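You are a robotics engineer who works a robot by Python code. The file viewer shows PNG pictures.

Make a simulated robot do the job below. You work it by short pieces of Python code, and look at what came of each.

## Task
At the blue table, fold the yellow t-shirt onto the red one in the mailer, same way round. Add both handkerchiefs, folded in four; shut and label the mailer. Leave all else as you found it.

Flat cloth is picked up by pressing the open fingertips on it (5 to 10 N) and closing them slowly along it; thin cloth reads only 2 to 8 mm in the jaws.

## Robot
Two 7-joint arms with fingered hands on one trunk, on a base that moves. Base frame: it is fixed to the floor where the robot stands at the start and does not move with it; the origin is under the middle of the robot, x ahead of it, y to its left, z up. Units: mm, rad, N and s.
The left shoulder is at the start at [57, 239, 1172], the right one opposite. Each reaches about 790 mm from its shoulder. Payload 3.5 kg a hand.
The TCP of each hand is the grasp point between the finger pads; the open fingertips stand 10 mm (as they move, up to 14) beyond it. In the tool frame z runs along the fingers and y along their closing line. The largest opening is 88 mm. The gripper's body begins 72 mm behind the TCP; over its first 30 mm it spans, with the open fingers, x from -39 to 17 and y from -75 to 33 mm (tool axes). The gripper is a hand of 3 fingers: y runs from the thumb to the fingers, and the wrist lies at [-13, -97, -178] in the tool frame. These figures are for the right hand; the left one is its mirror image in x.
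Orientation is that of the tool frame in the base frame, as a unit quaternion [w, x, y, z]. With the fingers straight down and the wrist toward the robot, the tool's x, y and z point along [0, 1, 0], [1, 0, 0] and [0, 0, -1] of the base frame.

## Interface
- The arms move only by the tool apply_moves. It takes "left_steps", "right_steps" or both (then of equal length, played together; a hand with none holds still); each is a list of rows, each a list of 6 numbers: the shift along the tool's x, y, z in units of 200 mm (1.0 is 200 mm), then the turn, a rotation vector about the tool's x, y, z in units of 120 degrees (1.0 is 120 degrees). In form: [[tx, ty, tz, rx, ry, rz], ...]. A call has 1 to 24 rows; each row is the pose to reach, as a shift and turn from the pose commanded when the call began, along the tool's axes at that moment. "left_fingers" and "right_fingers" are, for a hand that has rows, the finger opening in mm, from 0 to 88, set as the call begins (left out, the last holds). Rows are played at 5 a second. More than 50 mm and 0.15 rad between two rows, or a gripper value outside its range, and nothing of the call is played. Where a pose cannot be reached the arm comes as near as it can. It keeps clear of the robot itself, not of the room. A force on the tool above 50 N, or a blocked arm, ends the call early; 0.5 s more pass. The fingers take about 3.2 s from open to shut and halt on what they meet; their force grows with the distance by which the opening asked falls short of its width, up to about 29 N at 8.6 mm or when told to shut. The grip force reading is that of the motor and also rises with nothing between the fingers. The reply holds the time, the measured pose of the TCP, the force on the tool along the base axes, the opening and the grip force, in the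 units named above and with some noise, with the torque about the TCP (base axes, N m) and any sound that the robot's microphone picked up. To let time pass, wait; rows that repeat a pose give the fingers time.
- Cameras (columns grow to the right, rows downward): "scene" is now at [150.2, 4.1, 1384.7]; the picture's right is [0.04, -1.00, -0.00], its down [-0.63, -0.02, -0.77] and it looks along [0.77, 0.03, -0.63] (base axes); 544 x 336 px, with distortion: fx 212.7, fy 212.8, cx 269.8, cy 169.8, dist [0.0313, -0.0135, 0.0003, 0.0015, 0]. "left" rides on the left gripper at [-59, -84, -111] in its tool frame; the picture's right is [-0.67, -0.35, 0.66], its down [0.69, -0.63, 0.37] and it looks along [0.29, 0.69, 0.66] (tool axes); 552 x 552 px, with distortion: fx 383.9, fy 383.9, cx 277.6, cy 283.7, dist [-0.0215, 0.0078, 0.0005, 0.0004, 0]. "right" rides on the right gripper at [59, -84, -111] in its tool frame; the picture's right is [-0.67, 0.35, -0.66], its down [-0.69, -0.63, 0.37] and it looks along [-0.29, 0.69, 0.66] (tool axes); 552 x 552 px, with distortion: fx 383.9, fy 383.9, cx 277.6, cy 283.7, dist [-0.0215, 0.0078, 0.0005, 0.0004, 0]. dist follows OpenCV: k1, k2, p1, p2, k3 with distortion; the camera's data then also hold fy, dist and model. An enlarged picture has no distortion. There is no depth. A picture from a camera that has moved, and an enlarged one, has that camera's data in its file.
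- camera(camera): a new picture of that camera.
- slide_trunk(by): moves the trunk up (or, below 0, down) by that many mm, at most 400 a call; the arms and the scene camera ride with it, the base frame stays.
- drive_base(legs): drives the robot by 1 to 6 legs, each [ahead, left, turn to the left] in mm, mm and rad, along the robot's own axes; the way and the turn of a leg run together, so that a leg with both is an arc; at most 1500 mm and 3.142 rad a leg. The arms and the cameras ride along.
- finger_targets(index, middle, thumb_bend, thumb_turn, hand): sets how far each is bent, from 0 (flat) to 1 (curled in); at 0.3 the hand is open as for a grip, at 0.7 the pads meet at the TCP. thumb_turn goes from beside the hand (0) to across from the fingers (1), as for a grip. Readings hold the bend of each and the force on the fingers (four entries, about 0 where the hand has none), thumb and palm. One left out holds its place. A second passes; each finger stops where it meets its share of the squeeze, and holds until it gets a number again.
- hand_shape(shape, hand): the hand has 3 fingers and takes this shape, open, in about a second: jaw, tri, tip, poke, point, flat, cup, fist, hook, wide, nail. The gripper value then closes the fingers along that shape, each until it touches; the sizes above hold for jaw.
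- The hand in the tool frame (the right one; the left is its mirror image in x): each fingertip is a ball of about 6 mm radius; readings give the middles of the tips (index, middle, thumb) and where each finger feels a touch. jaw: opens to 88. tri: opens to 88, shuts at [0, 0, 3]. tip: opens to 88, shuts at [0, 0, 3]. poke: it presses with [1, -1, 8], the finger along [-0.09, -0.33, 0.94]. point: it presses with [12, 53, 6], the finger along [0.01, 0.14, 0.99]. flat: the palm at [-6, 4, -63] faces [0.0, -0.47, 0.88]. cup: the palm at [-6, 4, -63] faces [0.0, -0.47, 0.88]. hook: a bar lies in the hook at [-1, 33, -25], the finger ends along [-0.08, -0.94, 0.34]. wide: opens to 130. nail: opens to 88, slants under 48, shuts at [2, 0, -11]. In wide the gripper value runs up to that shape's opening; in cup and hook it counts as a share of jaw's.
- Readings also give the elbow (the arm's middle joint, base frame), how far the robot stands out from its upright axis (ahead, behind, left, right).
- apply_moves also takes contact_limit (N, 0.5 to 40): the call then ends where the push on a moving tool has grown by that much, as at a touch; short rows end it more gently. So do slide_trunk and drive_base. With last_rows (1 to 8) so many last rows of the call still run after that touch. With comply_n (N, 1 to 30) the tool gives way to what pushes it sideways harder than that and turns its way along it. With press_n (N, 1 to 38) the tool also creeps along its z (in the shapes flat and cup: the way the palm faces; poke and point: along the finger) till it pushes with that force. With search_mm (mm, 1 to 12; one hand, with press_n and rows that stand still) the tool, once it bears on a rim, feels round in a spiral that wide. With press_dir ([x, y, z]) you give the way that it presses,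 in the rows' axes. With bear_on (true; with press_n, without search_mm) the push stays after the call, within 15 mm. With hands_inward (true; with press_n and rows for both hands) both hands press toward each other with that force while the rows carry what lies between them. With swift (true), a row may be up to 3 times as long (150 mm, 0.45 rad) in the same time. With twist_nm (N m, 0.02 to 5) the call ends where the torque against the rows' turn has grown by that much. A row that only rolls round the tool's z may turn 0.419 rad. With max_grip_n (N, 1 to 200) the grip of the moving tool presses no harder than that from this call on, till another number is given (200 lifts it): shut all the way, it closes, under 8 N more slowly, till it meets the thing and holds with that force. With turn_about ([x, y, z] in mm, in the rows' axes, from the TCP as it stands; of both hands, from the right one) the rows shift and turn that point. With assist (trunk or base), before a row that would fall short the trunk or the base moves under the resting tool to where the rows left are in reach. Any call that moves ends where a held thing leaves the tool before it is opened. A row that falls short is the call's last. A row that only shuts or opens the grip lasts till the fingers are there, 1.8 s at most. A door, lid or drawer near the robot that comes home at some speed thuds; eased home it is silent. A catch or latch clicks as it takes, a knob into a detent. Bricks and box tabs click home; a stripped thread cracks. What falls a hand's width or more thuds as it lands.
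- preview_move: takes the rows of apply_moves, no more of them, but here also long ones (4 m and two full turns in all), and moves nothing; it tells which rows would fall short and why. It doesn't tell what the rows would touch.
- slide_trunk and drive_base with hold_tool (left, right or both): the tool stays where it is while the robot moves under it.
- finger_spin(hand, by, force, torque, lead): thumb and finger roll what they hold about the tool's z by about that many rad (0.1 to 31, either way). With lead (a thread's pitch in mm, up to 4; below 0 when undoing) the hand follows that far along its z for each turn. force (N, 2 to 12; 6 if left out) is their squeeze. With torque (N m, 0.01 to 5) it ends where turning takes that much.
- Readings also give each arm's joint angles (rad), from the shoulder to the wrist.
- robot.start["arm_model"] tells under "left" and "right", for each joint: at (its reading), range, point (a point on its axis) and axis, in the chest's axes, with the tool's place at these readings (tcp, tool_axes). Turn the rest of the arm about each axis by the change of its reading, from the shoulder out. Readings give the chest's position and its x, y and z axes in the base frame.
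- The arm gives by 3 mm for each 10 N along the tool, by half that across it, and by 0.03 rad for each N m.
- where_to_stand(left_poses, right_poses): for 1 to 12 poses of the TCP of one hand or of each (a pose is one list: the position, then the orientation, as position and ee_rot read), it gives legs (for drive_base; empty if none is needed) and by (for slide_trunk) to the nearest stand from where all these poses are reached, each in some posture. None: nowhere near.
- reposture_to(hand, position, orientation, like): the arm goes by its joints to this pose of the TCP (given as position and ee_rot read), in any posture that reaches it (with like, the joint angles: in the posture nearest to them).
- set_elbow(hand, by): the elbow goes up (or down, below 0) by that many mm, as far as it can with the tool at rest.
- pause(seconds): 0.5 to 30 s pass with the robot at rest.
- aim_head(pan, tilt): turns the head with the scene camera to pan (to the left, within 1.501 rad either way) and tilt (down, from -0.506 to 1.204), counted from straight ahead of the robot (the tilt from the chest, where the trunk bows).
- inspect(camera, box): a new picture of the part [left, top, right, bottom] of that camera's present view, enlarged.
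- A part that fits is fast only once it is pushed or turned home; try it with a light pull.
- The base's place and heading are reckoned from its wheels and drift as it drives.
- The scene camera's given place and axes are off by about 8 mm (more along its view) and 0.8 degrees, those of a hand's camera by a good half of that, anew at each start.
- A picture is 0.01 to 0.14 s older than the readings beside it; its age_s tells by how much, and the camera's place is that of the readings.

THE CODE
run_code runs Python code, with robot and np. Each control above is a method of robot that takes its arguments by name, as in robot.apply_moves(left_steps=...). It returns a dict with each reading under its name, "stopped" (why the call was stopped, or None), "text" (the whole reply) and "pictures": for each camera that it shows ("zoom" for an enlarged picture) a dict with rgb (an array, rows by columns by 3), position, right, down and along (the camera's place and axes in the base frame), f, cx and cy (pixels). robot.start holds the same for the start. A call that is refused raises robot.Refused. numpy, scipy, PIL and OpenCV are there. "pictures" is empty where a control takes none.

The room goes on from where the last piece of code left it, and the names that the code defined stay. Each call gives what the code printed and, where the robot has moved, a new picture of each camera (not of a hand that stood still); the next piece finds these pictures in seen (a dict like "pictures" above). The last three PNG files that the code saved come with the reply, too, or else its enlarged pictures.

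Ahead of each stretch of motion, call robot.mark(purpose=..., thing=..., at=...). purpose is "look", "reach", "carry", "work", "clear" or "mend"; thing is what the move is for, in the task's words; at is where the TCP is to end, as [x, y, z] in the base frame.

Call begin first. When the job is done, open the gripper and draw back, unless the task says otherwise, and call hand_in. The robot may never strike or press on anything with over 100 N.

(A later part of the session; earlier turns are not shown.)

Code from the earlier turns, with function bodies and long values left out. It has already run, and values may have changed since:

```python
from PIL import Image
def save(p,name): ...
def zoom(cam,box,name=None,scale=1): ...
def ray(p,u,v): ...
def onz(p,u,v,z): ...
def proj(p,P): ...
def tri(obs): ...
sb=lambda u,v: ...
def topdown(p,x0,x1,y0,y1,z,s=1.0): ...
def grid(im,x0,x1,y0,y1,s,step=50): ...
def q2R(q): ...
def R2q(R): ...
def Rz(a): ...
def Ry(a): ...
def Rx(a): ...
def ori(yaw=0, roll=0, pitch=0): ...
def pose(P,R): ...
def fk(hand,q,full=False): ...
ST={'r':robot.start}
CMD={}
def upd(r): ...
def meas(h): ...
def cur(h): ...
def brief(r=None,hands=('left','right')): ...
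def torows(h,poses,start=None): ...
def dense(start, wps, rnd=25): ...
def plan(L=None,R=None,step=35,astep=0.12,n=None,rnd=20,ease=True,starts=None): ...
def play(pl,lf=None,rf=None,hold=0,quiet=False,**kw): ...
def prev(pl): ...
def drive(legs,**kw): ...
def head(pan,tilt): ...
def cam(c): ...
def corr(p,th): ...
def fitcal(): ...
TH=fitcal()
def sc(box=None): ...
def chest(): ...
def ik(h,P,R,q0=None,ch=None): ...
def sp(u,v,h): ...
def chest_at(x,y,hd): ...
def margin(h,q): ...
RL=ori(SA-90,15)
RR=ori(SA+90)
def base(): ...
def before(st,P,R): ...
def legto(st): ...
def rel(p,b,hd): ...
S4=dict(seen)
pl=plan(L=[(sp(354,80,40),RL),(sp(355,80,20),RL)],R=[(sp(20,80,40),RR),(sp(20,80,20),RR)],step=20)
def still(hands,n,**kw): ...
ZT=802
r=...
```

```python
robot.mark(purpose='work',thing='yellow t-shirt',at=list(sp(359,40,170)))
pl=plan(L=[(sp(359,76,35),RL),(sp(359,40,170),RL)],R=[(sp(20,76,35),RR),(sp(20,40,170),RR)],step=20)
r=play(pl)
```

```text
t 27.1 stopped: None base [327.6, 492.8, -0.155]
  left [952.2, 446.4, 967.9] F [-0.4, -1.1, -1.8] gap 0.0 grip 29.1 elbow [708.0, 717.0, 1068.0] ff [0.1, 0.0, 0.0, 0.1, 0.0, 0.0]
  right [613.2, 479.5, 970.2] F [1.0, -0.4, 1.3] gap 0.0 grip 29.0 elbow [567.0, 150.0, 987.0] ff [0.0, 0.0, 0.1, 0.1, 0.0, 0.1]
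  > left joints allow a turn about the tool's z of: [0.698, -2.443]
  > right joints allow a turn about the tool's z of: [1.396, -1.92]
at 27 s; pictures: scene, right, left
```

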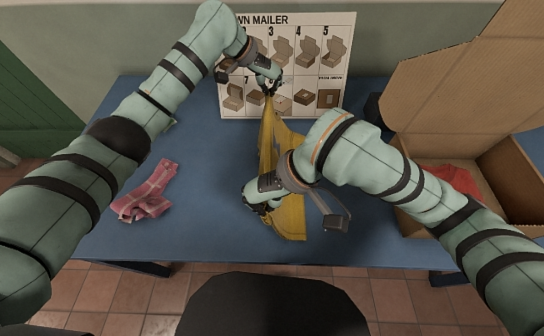

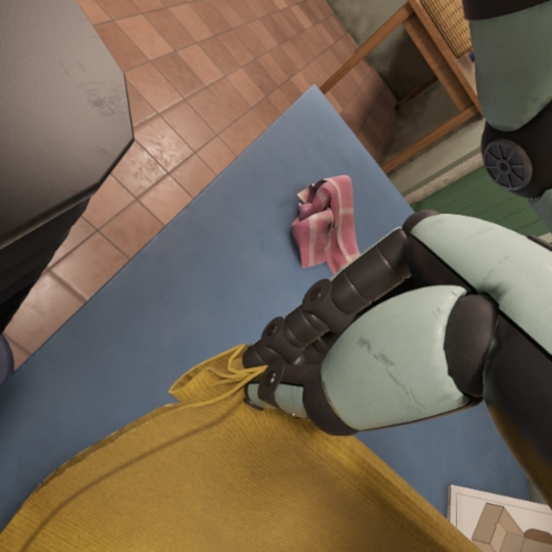

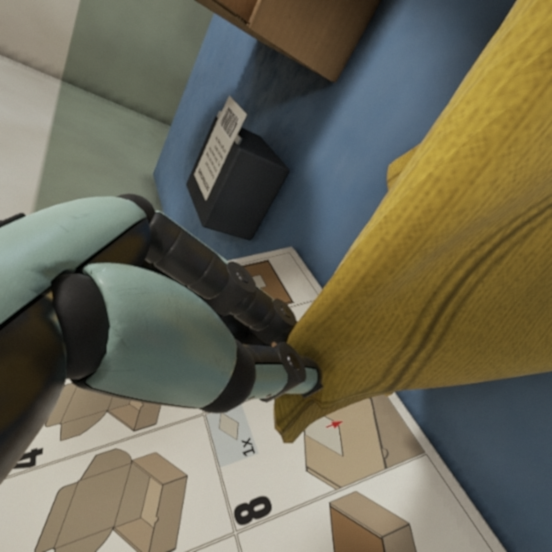

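```python
zoom('scene',[215,75,335,250],'a.png',2)
zoom('right',[120,300,330,480],'b.png',1.5)
```

```text
at 28 s; pictures: a.png, b.png
```

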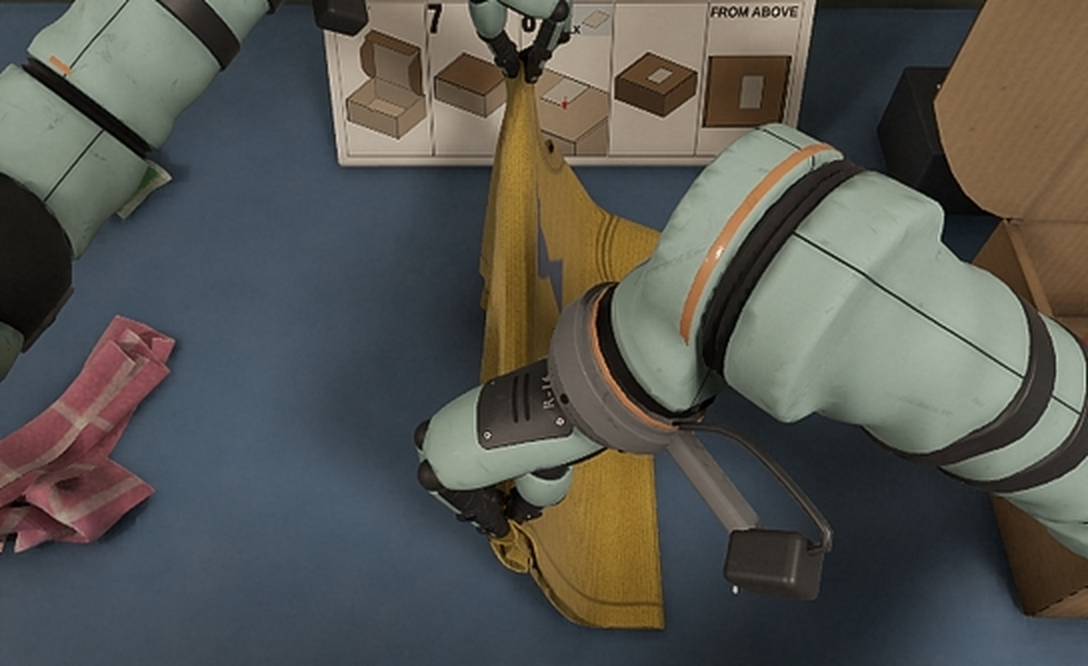

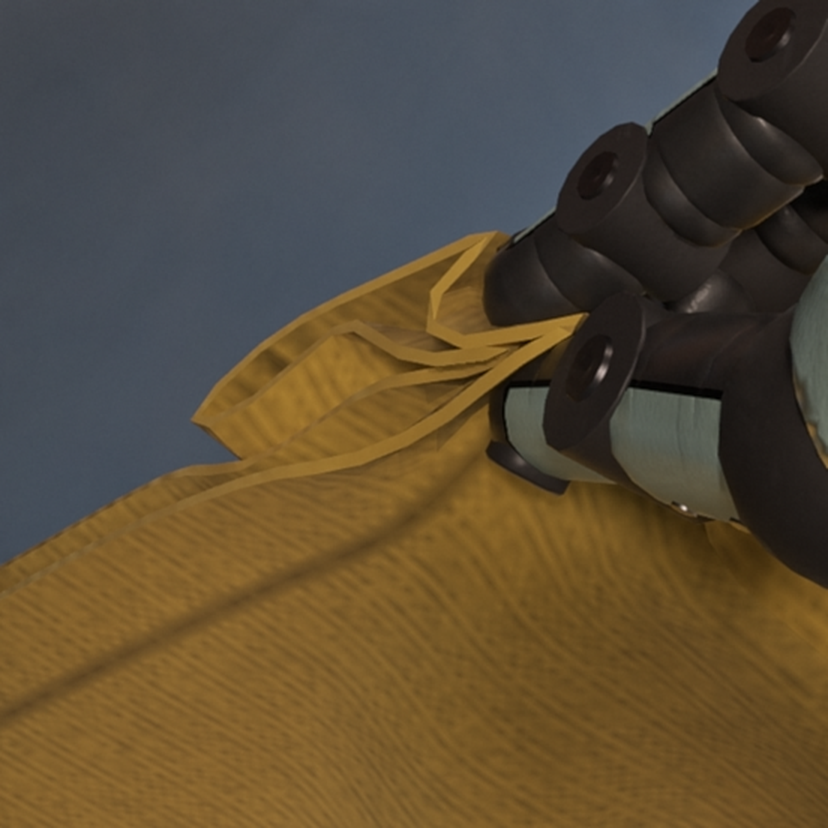

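```python
robot.mark(purpose='work',thing='yellow t-shirt',at=list(sp(359,205,24)))
w=[(42,142),(125,82),(205,24)]
pl=plan(L=[(sp(360,v,h),RL) for v,h in w],R=[(sp(20,v,h),RR) for v,h in w],step=16,rnd=12)
r=play(pl)
zoom('scene',[150,100,330,250],'a.png',2);
```

```text
t 32.0 stopped: None base [327.6, 492.8, -0.155]
  left [966.9, 611.7, 825.8] F [-0.2, 0.2, -0.1] gap 0.0 grip 29.0 elbow [664.0, 792.0, 1009.0] ff [0.0, 0.0, 0.0, 0.0, 0.0, 0.0]
  right [630.4, 643.9, 824.7] F [-0.6, -0.2, 2.4] gap 0.0 grip 29.5 elbow [550.0, 275.0, 951.0] ff [0.0, 0.0, 0.1, 0.1, 0.1, 0.0]
  > left joints allow a turn about the tool's z of: [0.524, -1.571]
  > right joints allow a turn about the tool's z of: [0.698, -1.222]
at 32 s; pictures: scene, right, left, a.png
```

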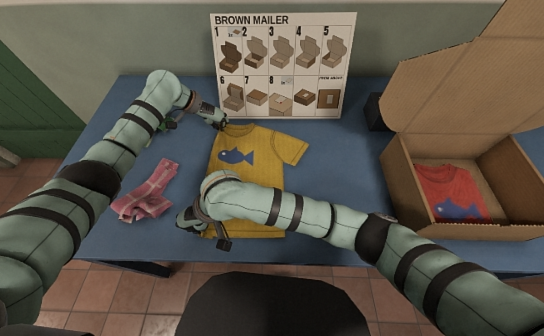

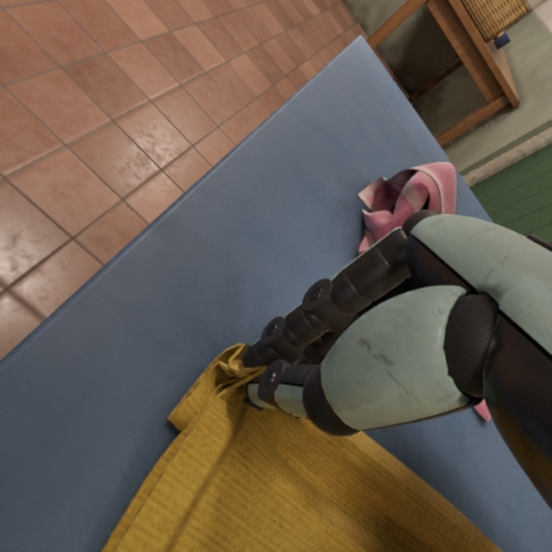

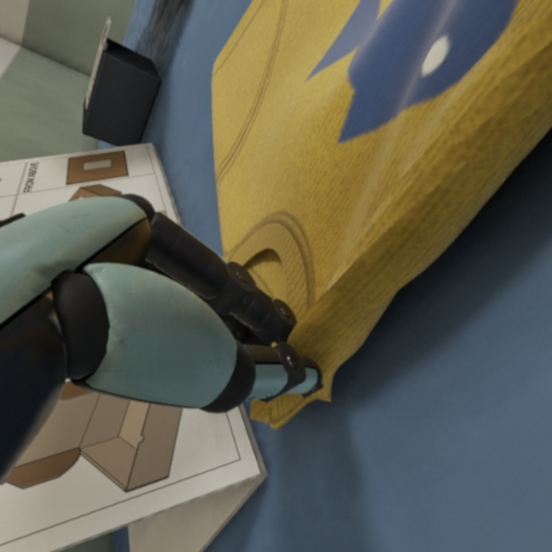

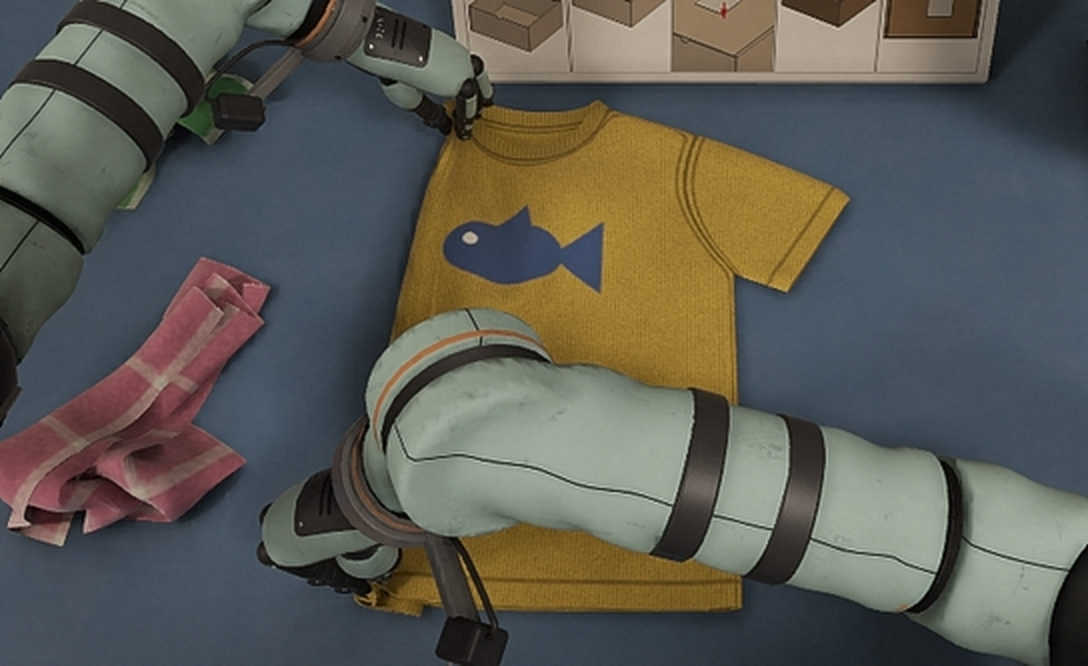

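```python
robot.mark(purpose='clear',thing='yellow t-shirt',at=list(sp(359,150,70)))
r=still(('left','right'),2,left_fingers=26,right_fingers=26)
w=[(208,50),(190,75),(70,75)]
pl=plan(L=[(sp(352,v,h),RL) for v,h in w],R=[(sp(24,v,h),RR) for v,h in w],step=28,rnd=15)
robot.mark(purpose='reach',thing='yellow t-shirt',at=list(sp(352,70,75)))
r=play(pl,lf=36,rf=36)
z5=sc([170,100,350,255]); B=(530,1030,200,760)
Image.fromarray(grid(topdown(z5,*B,807,2.0),*B,2.0,50)).save('a.png')
```

```text
t 33.4 stopped: None base [327.6, 492.8, -0.155]
  left [966.9, 611.7, 825.8] F [-0.1, 0.4, -0.3] gap 29.3 grip 0.0 elbow [664.0, 792.0, 1009.0] ff [0.0, 0.0, 0.0, 0.1, 0.0, 0.1]
  right [630.4, 643.9, 824.5] F [-0.6, -0.1, 2.3] gap 28.4 grip 0.0 elbow [550.0, 275.0, 951.0] ff [0.0, 0.0, 0.0, 0.0, 0.0, 0.0]
  > left joints allow a turn about the tool's z of: [0.524, -1.571]
  > right joints allow a turn about the tool's z of: [0.698, -1.222]
t 35.6 stopped: None base [327.6, 492.8, -0.155]
  left [946.0, 477.1, 877.0] F [0.3, 0.9, -0.7] gap 36.7 grip 0.0 elbow [683.0, 736.0, 1020.0] ff [0.0, 0.0, 0.0, 0.0, 0.0, 0.1]
  right [619.6, 509.1, 875.1] F [1.8, 1.2, 1.7] gap 36.5 grip 0.0 elbow [540.0, 153.0, 959.0] ff [0.0, 0.0, 0.0, 0.0, 0.1, 0.1]
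  > left joints allow a turn about the tool's z of: [0.698, -1.92]
  > right joints allow a turn about the tool's z of: [1.396, -4.538]
at 36 s; pictures: scene, right, left, a.png
```

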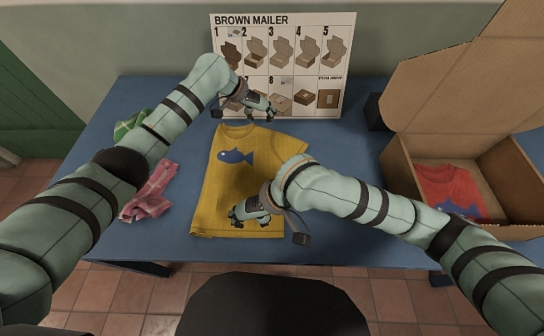

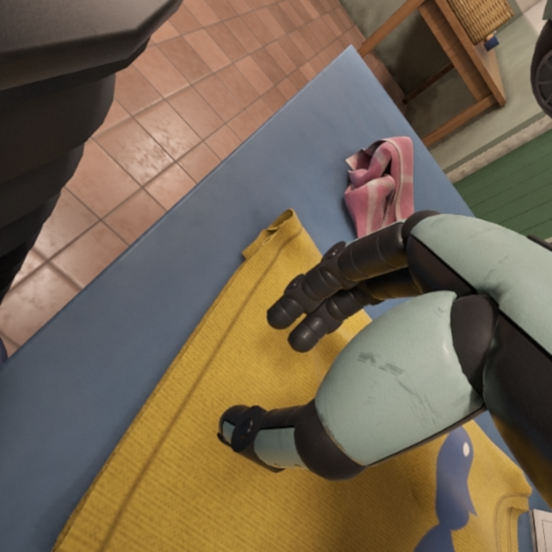

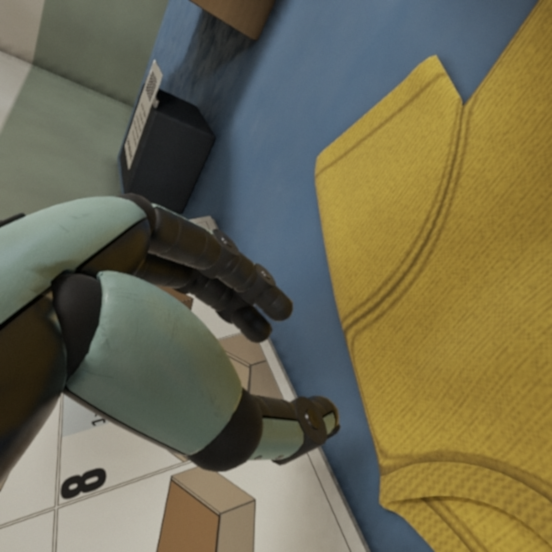

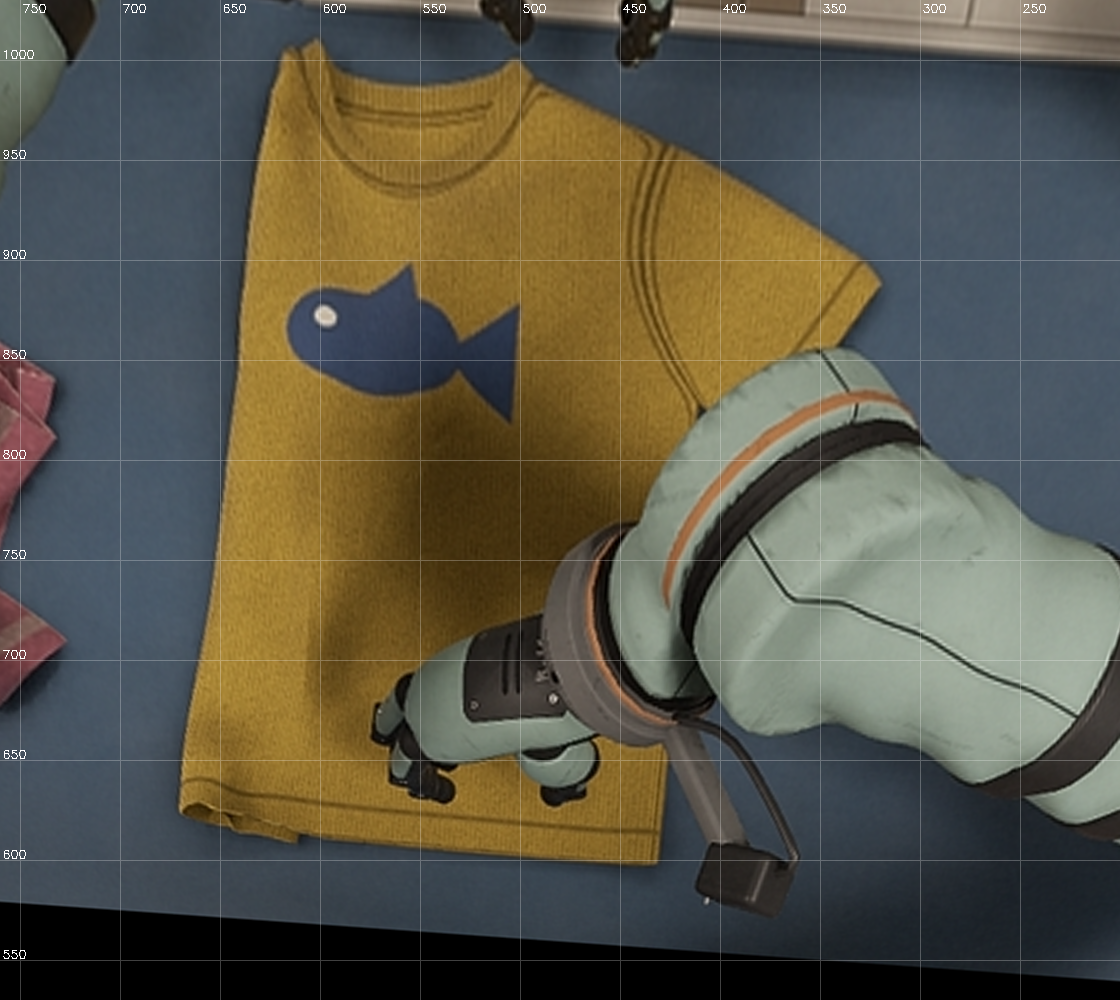

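```python
s4=corr(S4['scene'],TH)
Image.fromarray(S4['scene']['rgb'][100:260,360:544]).resize((184*6,160*6),Image.LANCZOS).save('a.png')
print(onz(s4,435,222,917),onz(s4,396,133,917),onz(s4,378,159,802))
C,A=chest(); q=np.array(ST['r']['right_joint angles']); pts=fk('right',q,True)[2]; print([C+A@p for p in pts])
```

```text
[580.3 126.6 917. ] [822.5 112.9 917. ] [818.5 113.1 802. ]
[array([ 344.3,  311.1, 1170.1]), array([ 348.7,  243.9, 1174.2]), array([ 401.3,  209.4, 1109.4]), array([540.7, 152.4, 959.1]), array([581.6, 237.1, 977.9]), array([ 619.7,  411.6, 1054.5]), array([ 623.2,  444.4, 1010.5])]
at 36 s; pictures: a.png
```

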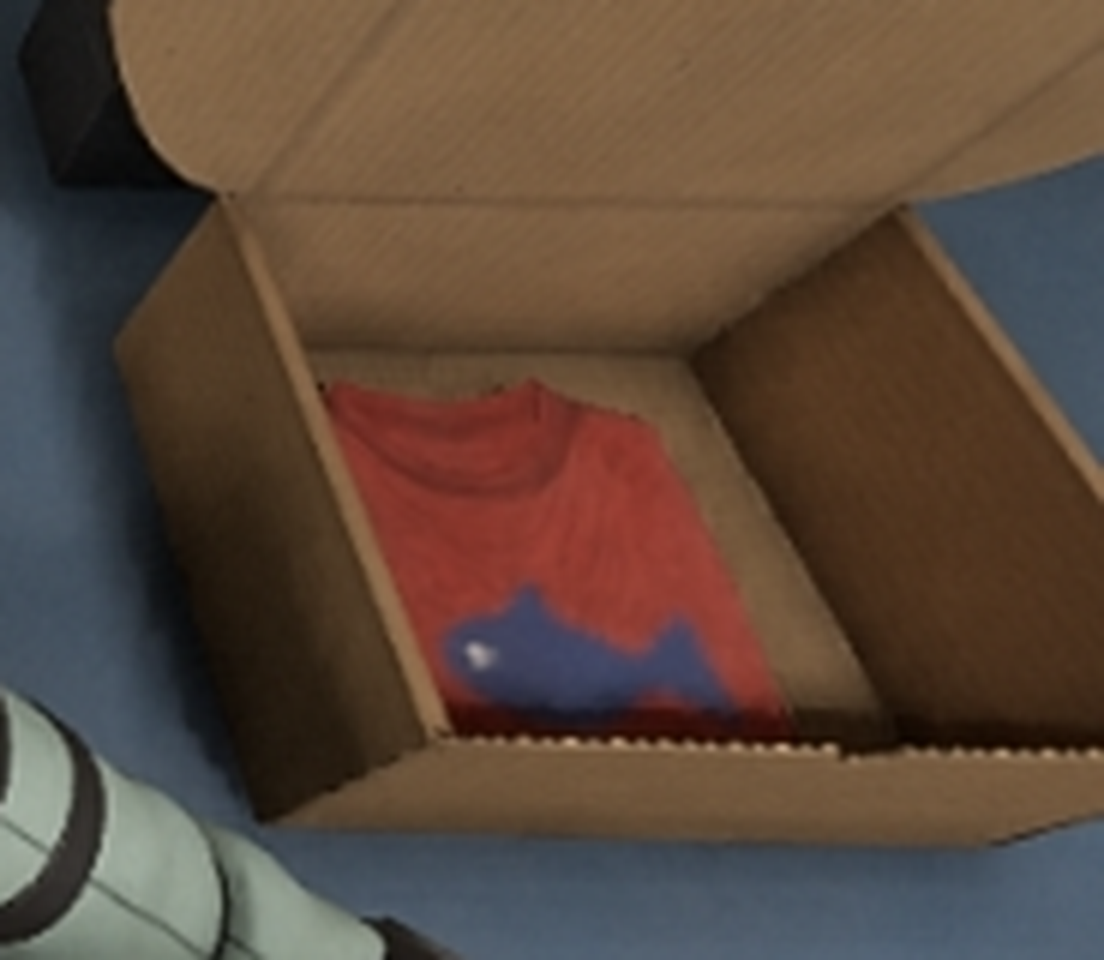

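```python
PF=np.array([954,475,0.]); PN=np.array([625.5,498,0.]); V=Rz(-5)@np.array([0,1,0.]); Zv=np.array([0,0,1.])
def at(P,h,d=0,dv=None): return np.array([P[0],P[1],ZT+h])+d*(V if dv is None else dv)
robot.mark(purpose='reach',thing='yellow t-shirt',at=list(at(PN,10)))
r=upd(robot.set_elbow(hand='right',by=-50)); brief(r,('right',))
pl=plan(L=[(at(PF,35),RL),(at(PF,10),RL)],R=[(at(PN,35),RR),(at(PN,9.5),RR)],step=18)
r=play(pl)
r=still(('left','right'),2,press_n=7)
if min(r['left_ft_force'][2],r['right_ft_force'][2])>4.5:
    robot.mark(purpose='work',thing='yellow t-shirt',at=list(at(PF,10)))
    r=still(('left','right'),6,press_n=7,left_fingers=0,right_fingers=0)
```

```text
t 36.5 stopped: None base [327.6, 492.8, -0.155]
  right [619.8, 509.0, 875.0] F [1.1, 1.4, 1.9] gap 36.5 grip 0.1 elbow [492.0, 198.0, 911.0] ff [0.0, 0.0, 0.0, 0.1, 0.0, 0.0]
t 38.0 stopped: None base [327.6, 492.8, -0.155]
  left [953.1, 475.3, 812.5] F [-0.2, 0.2, 0.2] gap 36.7 grip 0.1 elbow [676.0, 713.0, 1008.0] ff [0.0, 0.0, 0.0, 0.0, 0.1, 0.0]
  right [624.9, 497.1, 811.2] F [1.7, 0.3, 8.4] gap 36.5 grip 0.0 elbow [452.0, 192.0, 894.0] ff [0.0, 0.0, 0.1, 0.1, 0.0, 0.1]
  > left joints allow a turn about the tool's z of: [0.349, -1.92]
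  > right joints allow a turn about the tool's z of: [1.222, -4.363]
t 38.9 stopped: None base [327.6, 492.8, -0.155]
  left [953.3, 474.8, 812.0] F [-1.0, 1.2, 5.0] gap 36.3 grip 0.1 elbow [676.0, 712.0, 1008.0] ff [0.1, 0.0, 0.0, 0.0, 0.0, 0.0]
  right [624.8, 497.2, 811.9] F [1.1, 0.0, 8.6] gap 33.7 grip 0.1 elbow [451.0, 192.0, 894.0] ff [0.0, 0.0, 0.0, 0.0, 0.0, 0.0]
  > left joints allow a turn about the tool's z of: [0.349, -2.094]
  > right joints allow a turn about the tool's z of: [1.222, -4.363]
t 42.9 stopped: None base [327.6, 492.8, -0.155]
  left [953.8, 475.2, 812.1] F [-1.2, 1.4, 8.2] gap 0.0 grip 29.3 elbow [676.0, 712.0, 1008.0] ff [0.0, 0.1, 0.0, 0.0, 0.0, 0.0]
  right [624.8, 496.7, 812.0] F [3.4, -0.4, 6.3] gap 0.0 grip 29.0 elbow [452.0, 192.0, 894.0] ff [0.0, 0.0, 0.0, 0.1, 0.0, 0.1]
  > left joints allow a turn about the tool's z of: [0.349, -2.094]
  > right joints allow a turn about the tool's z of: [1.222, -4.363]
at 43 s; pictures: scene, right, left
```

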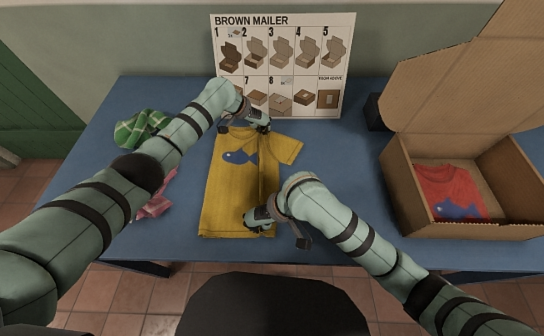

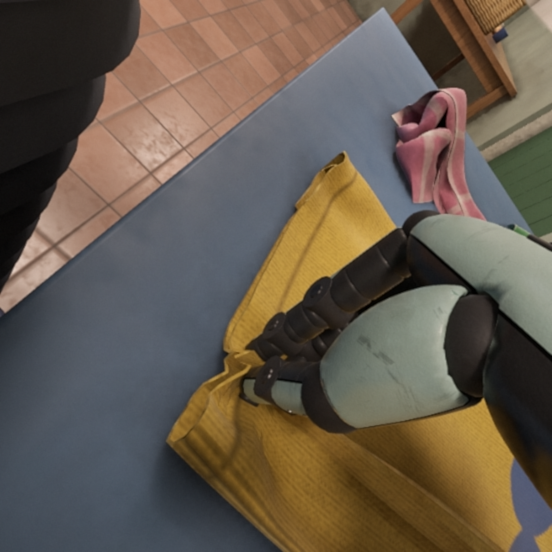

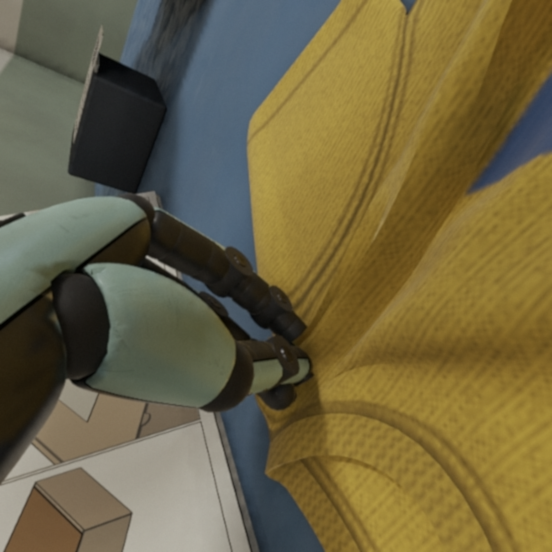

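```python
w=[(6,32),(70,105),(152,158)]
robot.mark(purpose='work',thing='yellow t-shirt',at=list(at(PF,158,152)))
PF2=PF+np.array([2,0,0])
pl=plan(L=[(at(PF2,h,d),RL) for d,h in w],R=[(at(PN,h,d),RR) for d,h in w],step=20,rnd=15)
r=play(pl)
zoom('scene',[150,70,310,250],'a.png',2);
```

```text
t 46.0 stopped: None base [327.6, 492.8, -0.155]
  left [969.7, 626.8, 956.6] F [-1.7, -0.3, -2.1] gap 0.0 grip 29.0 elbow [683.0, 823.0, 1062.0] ff [0.0, 0.0, 0.0, 0.0, 0.0, 0.0]
  right [639.5, 650.0, 958.3] F [0.8, -0.7, 0.8] gap 0.0 grip 28.6 elbow [613.0, 286.0, 1032.0] ff [0.1, 0.1, 0.0, 0.0, 0.0, 0.1]
  > left joints allow a turn about the tool's z of: [1.047, -2.094]
  > right joints allow a turn about the tool's z of: [1.222, -1.222]
at 46 s; pictures: scene, right, left, a.png
```

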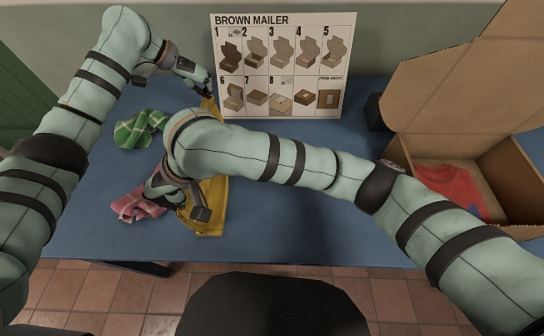

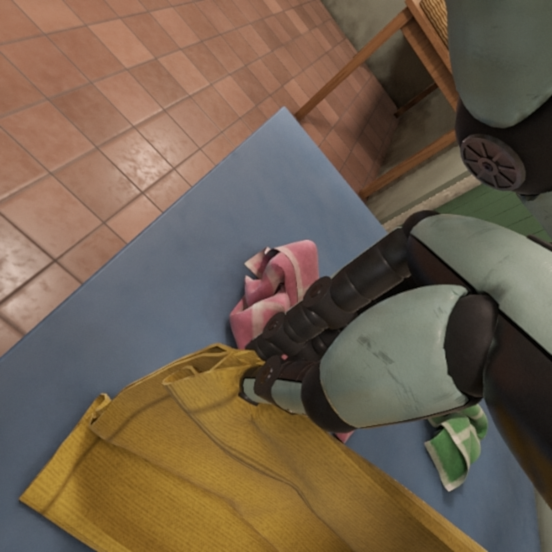

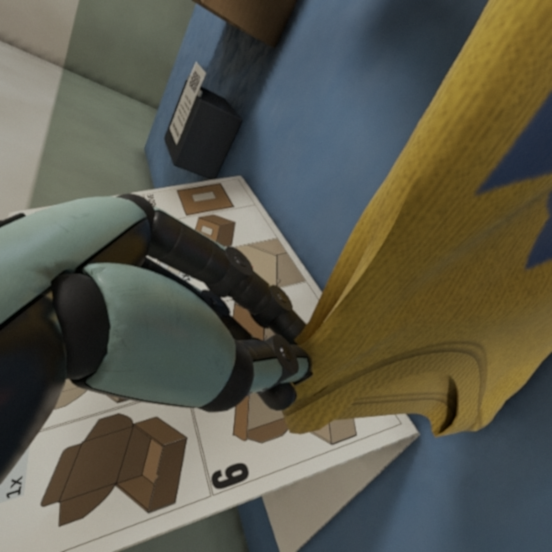

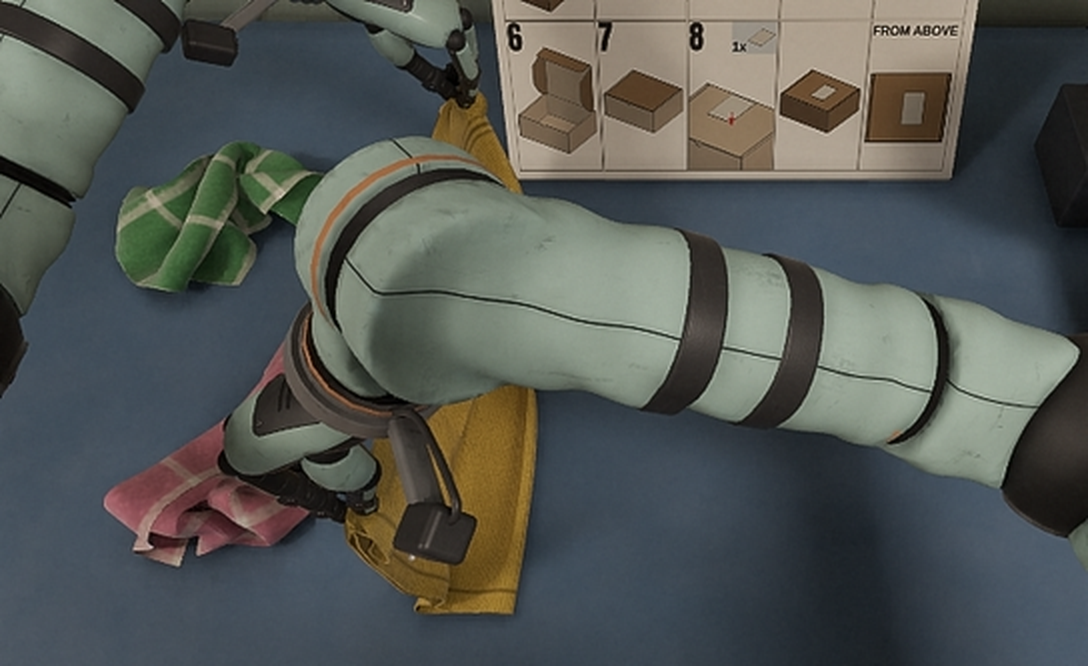

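```python
robot.mark(purpose='work',thing='yellow t-shirt',at=list(at(PF,27,5)))
r=upd(robot.set_elbow(hand='right',by=-60)); brief(r,('right',))
w=[(152,142),(78,86),(4,28)]
pl=plan(L=[(at(PF2,h,d),RL) for d,h in w],R=[(at(PN,h,d),RR) for d,h in w],step=16,rnd=12)
r=play(pl)
zoom('scene',[150,100,330,250],'a.png',2);
```

```text
t 47.0 stopped: None base [327.6, 492.8, -0.155]
  right [638.7, 651.3, 958.2] F [2.0, 0.0, 0.9] gap 0.0 grip 29.1 elbow [556.0, 332.0, 973.0] ff [0.1, 0.1, 0.1, 0.1, 0.1, 0.0]
t 50.5 stopped: None base [327.6, 492.8, -0.155]
  left [956.4, 478.9, 826.4] F [-0.8, 0.7, -0.4] gap 0.0 grip 28.7 elbow [679.0, 718.0, 1012.0] ff [0.0, 0.0, 0.0, 0.0, 0.0, 0.0]
  right [626.4, 502.6, 828.0] F [2.4, 1.1, 2.7] gap 0.0 grip 29.2 elbow [519.0, 146.0, 945.0] ff [0.0, 0.0, 0.1, 0.0, 0.0, 0.0]
  > left joints allow a turn about the tool's z of: [0.349, -1.92]
  > right joints allow a turn about the tool's z of: [1.571, -4.363]
at 51 s; pictures: scene, right, left, a.png
```

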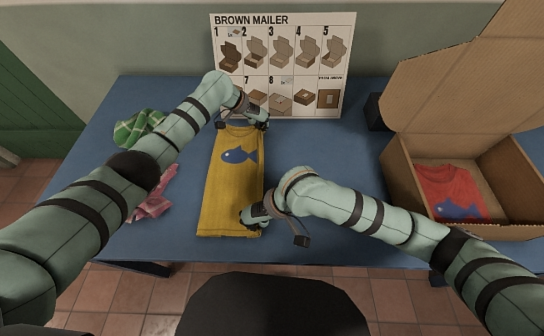

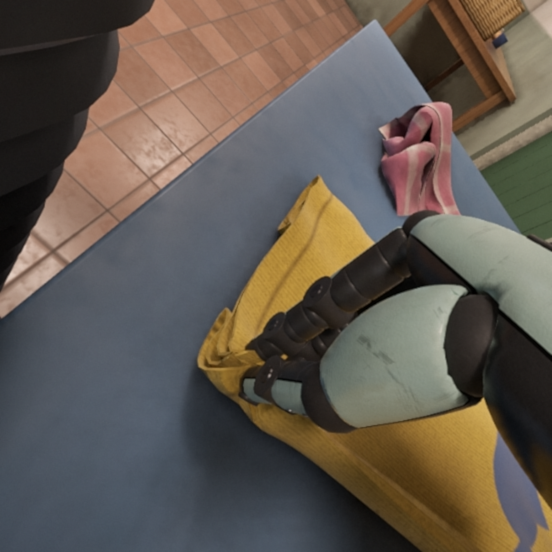

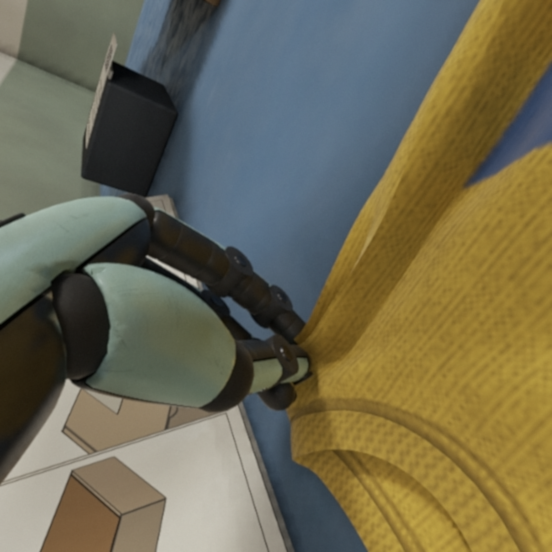

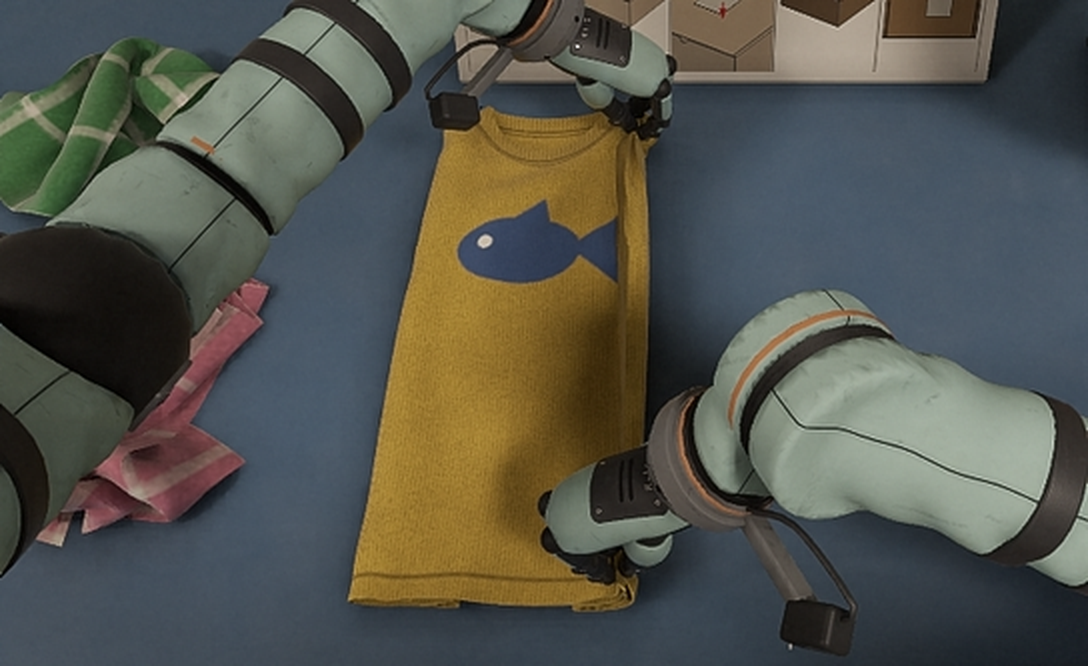

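```python
robot.mark(purpose='clear',thing='yellow t-shirt',at=list(at(PF,70,5)))
r=still(('left','right'),2,left_fingers=26,right_fingers=26)
YA=20
RL2=ori(-5-YA); RR2=ori(-5+YA)
pl=plan(L=[(at(PF2,60,0),RL),(np.array([900,560,900.]),ori(-65,7)),(np.array([800,680,900.]),RL2)],R=[(at(PN,60,2),RR),(np.array([680,490,890.]),ori(55)),(np.array([770,440,890.]),RR2)],step=30,rnd=20)
prev(pl)
robot.mark(purpose='reach',thing='yellow t-shirt',at=[800,680,900])
r=play(pl,lf=38,rf=38)
z5=sc([160,100,340,255]); B=(560,1030,380,760)
Image.fromarray(grid(topdown(z5,*B,812,2.0),*B,2.0,50)).save('a.png')
```

```text
t 51.8 stopped: None base [327.6, 492.8, -0.155]
  left [956.5, 478.9, 826.5] F [-0.1, 0.7, -0.5] gap 27.1 grip 0.0 elbow [679.0, 718.0, 1012.0] ff [0.0, 0.0, 0.1, 0.1, 0.1, 0.0]
  right [626.2, 502.7, 828.1] F [1.8, 1.1, 2.8] gap 28.4 grip 0.1 elbow [519.0, 146.0, 945.0] ff [0.1, 0.1, 0.1, 0.0, 0.0, 0.0]
  > left joints allow a turn about the tool's z of: [0.349, -1.92]
  > right joints allow a turn about the tool's z of: [1.571, -4.363]
preview: every row is in reach
left fingertips at the last pose, as now bent (base frame): [[816.0, 668.0, 894.0], [822.0, 680.0, 894.0], [783.0, 689.0, 895.0]]
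right fingertips at the last pose, as now bent (base frame): [[788.0, 451.0, 885.0], [792.0, 438.0, 885.0], [751.0, 436.0, 886.0]]
t 54.9 stopped: None base [327.6, 492.8, -0.155]
  left [801.2, 680.8, 897.5] F [1.1, -0.7, 0.0] gap 37.4 grip 0.0 elbow [531.0, 935.0, 995.0] ff [0.1, 0.0, 0.0, 0.0, 0.1, 0.0]
  right [771.0, 440.9, 887.5] F [0.6, -0.1, 1.4] gap 37.4 grip 0.0 elbow [548.0, 171.0, 960.0] ff [0.0, 0.1, 0.0, 0.0, 0.1, 0.0]
  > left joints allow a turn about the tool's z of: [4.887, -1.047]
  > right joints allow a turn about the tool's z of: [0.873, -5.236]
at 55 s; pictures: scene, right, left, a.png
```

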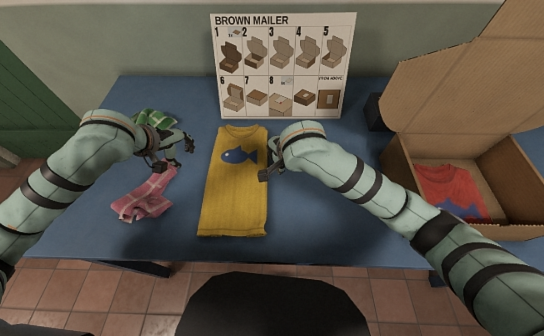

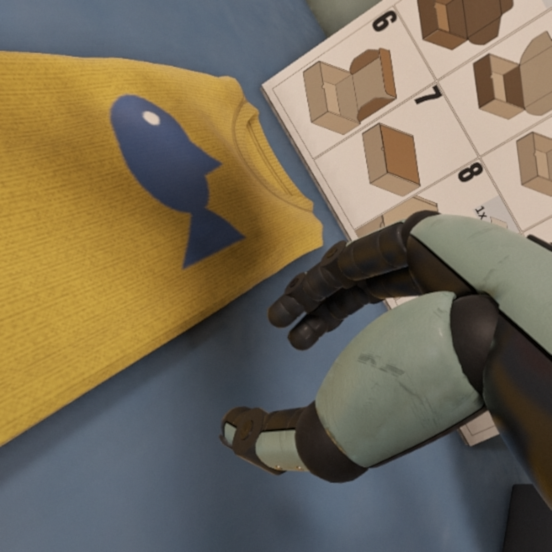

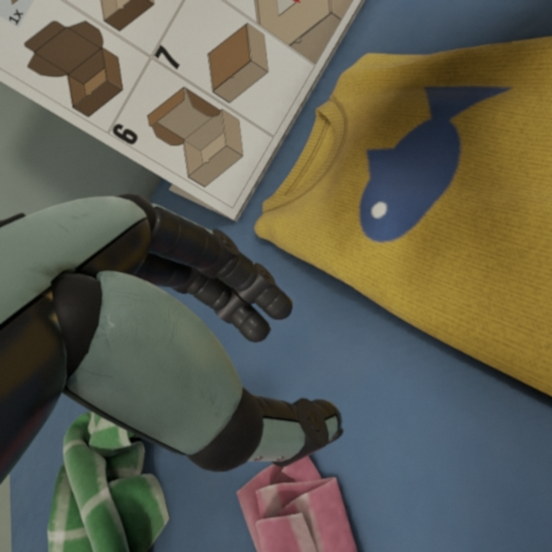

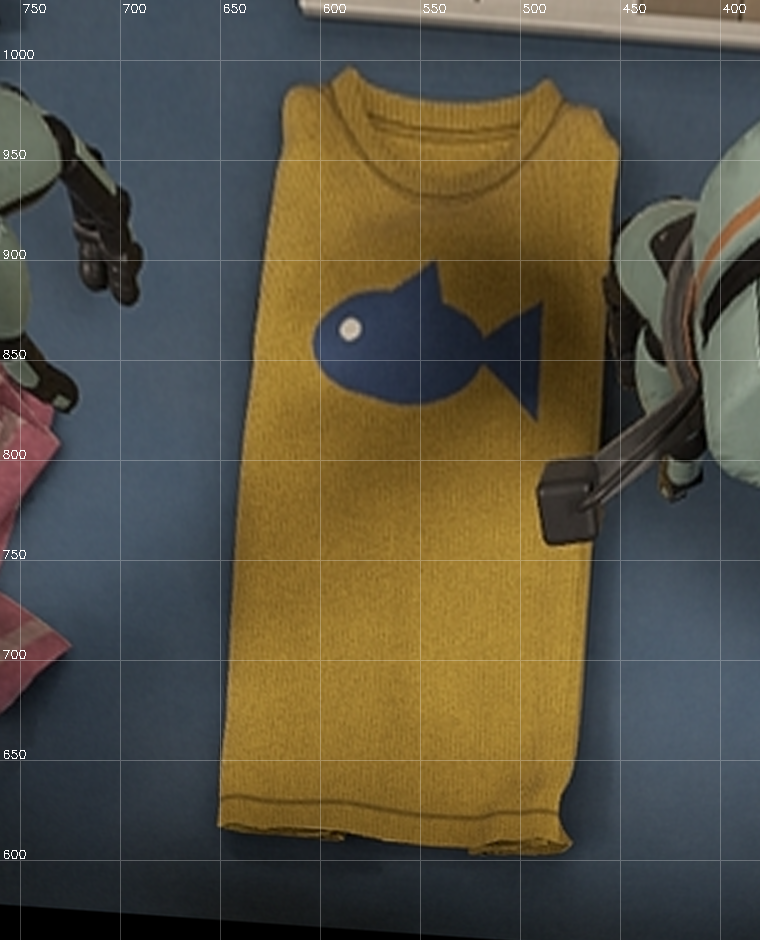

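```python
YA=15; RL2=ori(-4-YA); RR2=ori(-4+YA)
ML=np.array([788,619,0.]); MR=np.array([778,481,0.])
robot.mark(purpose='reach',thing='yellow t-shirt',at=list(at(ML,13)))
pl=plan(L=[(at(ML,48),RL2),(at(ML,13),RL2)],R=[(at(MR,48),RR2),(at(MR,13),RR2)],step=18,rnd=15)
prev(pl)
r=play(pl,lf=42,rf=42)
r=still(('left','right'),3,press_n=8)
if min(r['left_ft_force'][2],r['right_ft_force'][2])>5.5:
    robot.mark(purpose='work',thing='yellow t-shirt',at=list(at(ML,13)))
    r=still(('left','right'),6,press_n=8,left_fingers=0,right_fingers=0)
```

```text
preview: every row is in reach
left fingertips at the last pose, as now bent (base frame): [[810.0, 607.0, 809.0], [815.0, 621.0, 809.0], [764.0, 628.0, 810.0]]
right fingertips at the last pose, as now bent (base frame): [[802.0, 492.0, 810.0], [805.0, 478.0, 810.0], [754.0, 476.0, 811.0]]
t 56.9 stopped: None base [327.6, 492.8, -0.155]
  left [788.1, 619.6, 812.9] F [0.8, -0.5, 4.0] gap 41.1 grip 0.0 elbow [519.0, 879.0, 936.0] ff [0.1, 0.0, 0.0, 0.0, 0.0, 0.0]
  right [778.6, 481.8, 813.7] F [-0.2, -1.1, 5.4] gap 41.6 grip 0.1 elbow [541.0, 207.0, 944.0] ff [0.0, 0.0, 0.0, 0.1, 0.0, 0.0]
  > left joints allow a turn about the tool's z of: [5.061, -1.222]
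  > right joints allow a turn about the tool's z of: [0.698, -2.443]
t 57.7 stopped: None base [327.6, 492.8, -0.155]
  left [787.8, 620.5, 812.9] F [0.7, -0.5, 8.4] gap 40.9 grip 0.1 elbow [517.0, 880.0, 936.0] ff [0.0, 0.1, 0.0, 0.1, 0.0, 0.1]
  right [778.1, 482.0, 813.6] F [0.3, -0.7, 7.1] gap 41.8 grip 0.1 elbow [541.0, 207.0, 944.0] ff [0.0, 0.0, 0.0, 0.0, 0.1, 0.1]
  > left joints allow a turn about the tool's z of: [5.061, -1.222]
  > right joints allow a turn about the tool's z of: [0.698, -2.443]
t 61.5 stopped: None base [327.6, 492.8, -0.155]
  left [788.0, 619.2, 812.5] F [1.9, -4.2, 6.6] gap 0.9 grip 28.7 elbow [518.0, 879.0, 936.0] ff [0.0, 0.1, 0.1, 0.1, 0.1, 0.1]
  right [778.3, 481.9, 813.9] F [-1.3, 1.8, 8.3] gap 0.0 grip 29.2 elbow [541.0, 207.0, 944.0] ff [0.0, 0.1, 0.0, 0.1, 0.1, 0.0]
  > left joints allow a turn about the tool's z of: [5.061, -1.222]
  > right joints allow a turn about the tool's z of: [0.698, -2.443]
at 62 s; pictures: scene, right, left
```

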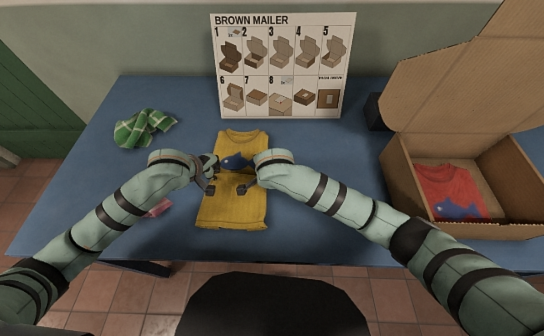

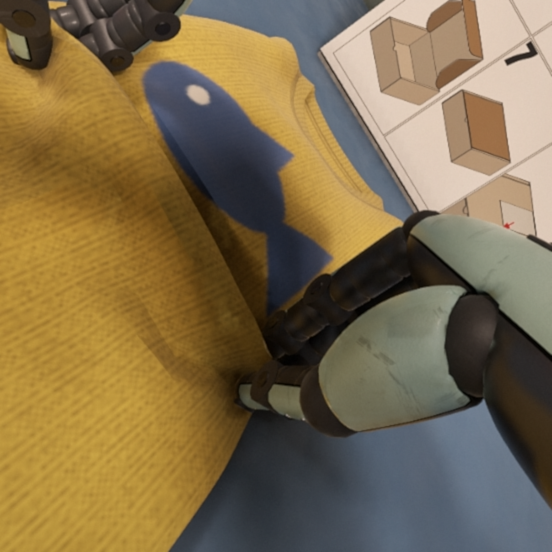

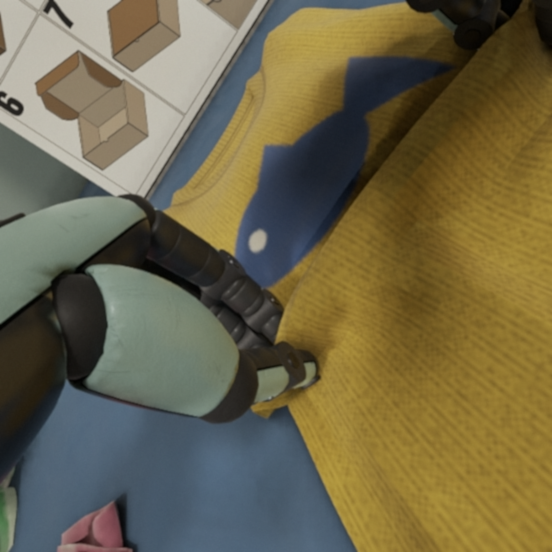

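```python
brief()
U=Rz(-4)@np.array([1,0,0.])
robot.mark(purpose='work',thing='yellow t-shirt',at=list(at(ML,215,-30,U)))
w=[(0,60),(0,150),(-30,215)]
pl=plan(L=[(at(ML,h,d,U),RL2) for d,h in w],R=[(at(MR,h,d,U),RR2) for d,h in w],step=20,rnd=20)
prev(pl)
r=play(pl)
zoom('scene',[150,80,330,250],'a.png',2);
```

```text
t 61.5 stopped: None base [327.6, 492.8, -0.155]
  left [788.0, 619.2, 812.5] F [1.9, -4.2, 6.6] gap 0.9 grip 28.7 elbow [518.0, 879.0, 936.0] ff [0.0, 0.1, 0.1, 0.1, 0.1, 0.1]
  right [778.3, 481.9, 813.9] F [-1.3, 1.8, 8.3] gap 0.0 grip 29.2 elbow [541.0, 207.0, 944.0] ff [0.0, 0.1, 0.0, 0.1, 0.1, 0.0]
  > left joints allow a turn about the tool's z of: [5.061, -1.222]
  > right joints allow a turn about the tool's z of: [0.698, -2.443]
preview: every row is in reach
left fingertips at the last pose, as now bent (base frame): [[767.0, 615.0, 1012.0], [767.0, 629.0, 1010.0], [754.0, 621.0, 1012.0]]
right fingertips at the last pose, as now bent (base frame): [[750.0, 489.0, 1010.0], [753.0, 475.0, 1010.0], [737.0, 482.0, 1010.0]]
t 65.1 stopped: None base [327.6, 492.8, -0.155]
  left [759.9, 620.5, 1013.1] F [-0.2, -0.8, -0.8] gap 0.7 grip 29.2 elbow [621.0, 903.0, 1045.0] ff [0.0, 0.0, 0.1, 0.1, 0.1, 0.0]
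  right [748.9, 483.1, 1013.9] F [1.3, 1.2, 0.5] gap 0.0 grip 29.0 elbow [622.0, 207.0, 1046.0] ff [0.0, 0.1, 0.1, 0.0, 0.0, 0.1]
  > left joints allow a turn about the tool's z of: [2.094, -0.698]
  > right joints allow a turn about the tool's z of: [1.047, -2.443]
at 65 s; pictures: scene, right, left, a.png
```

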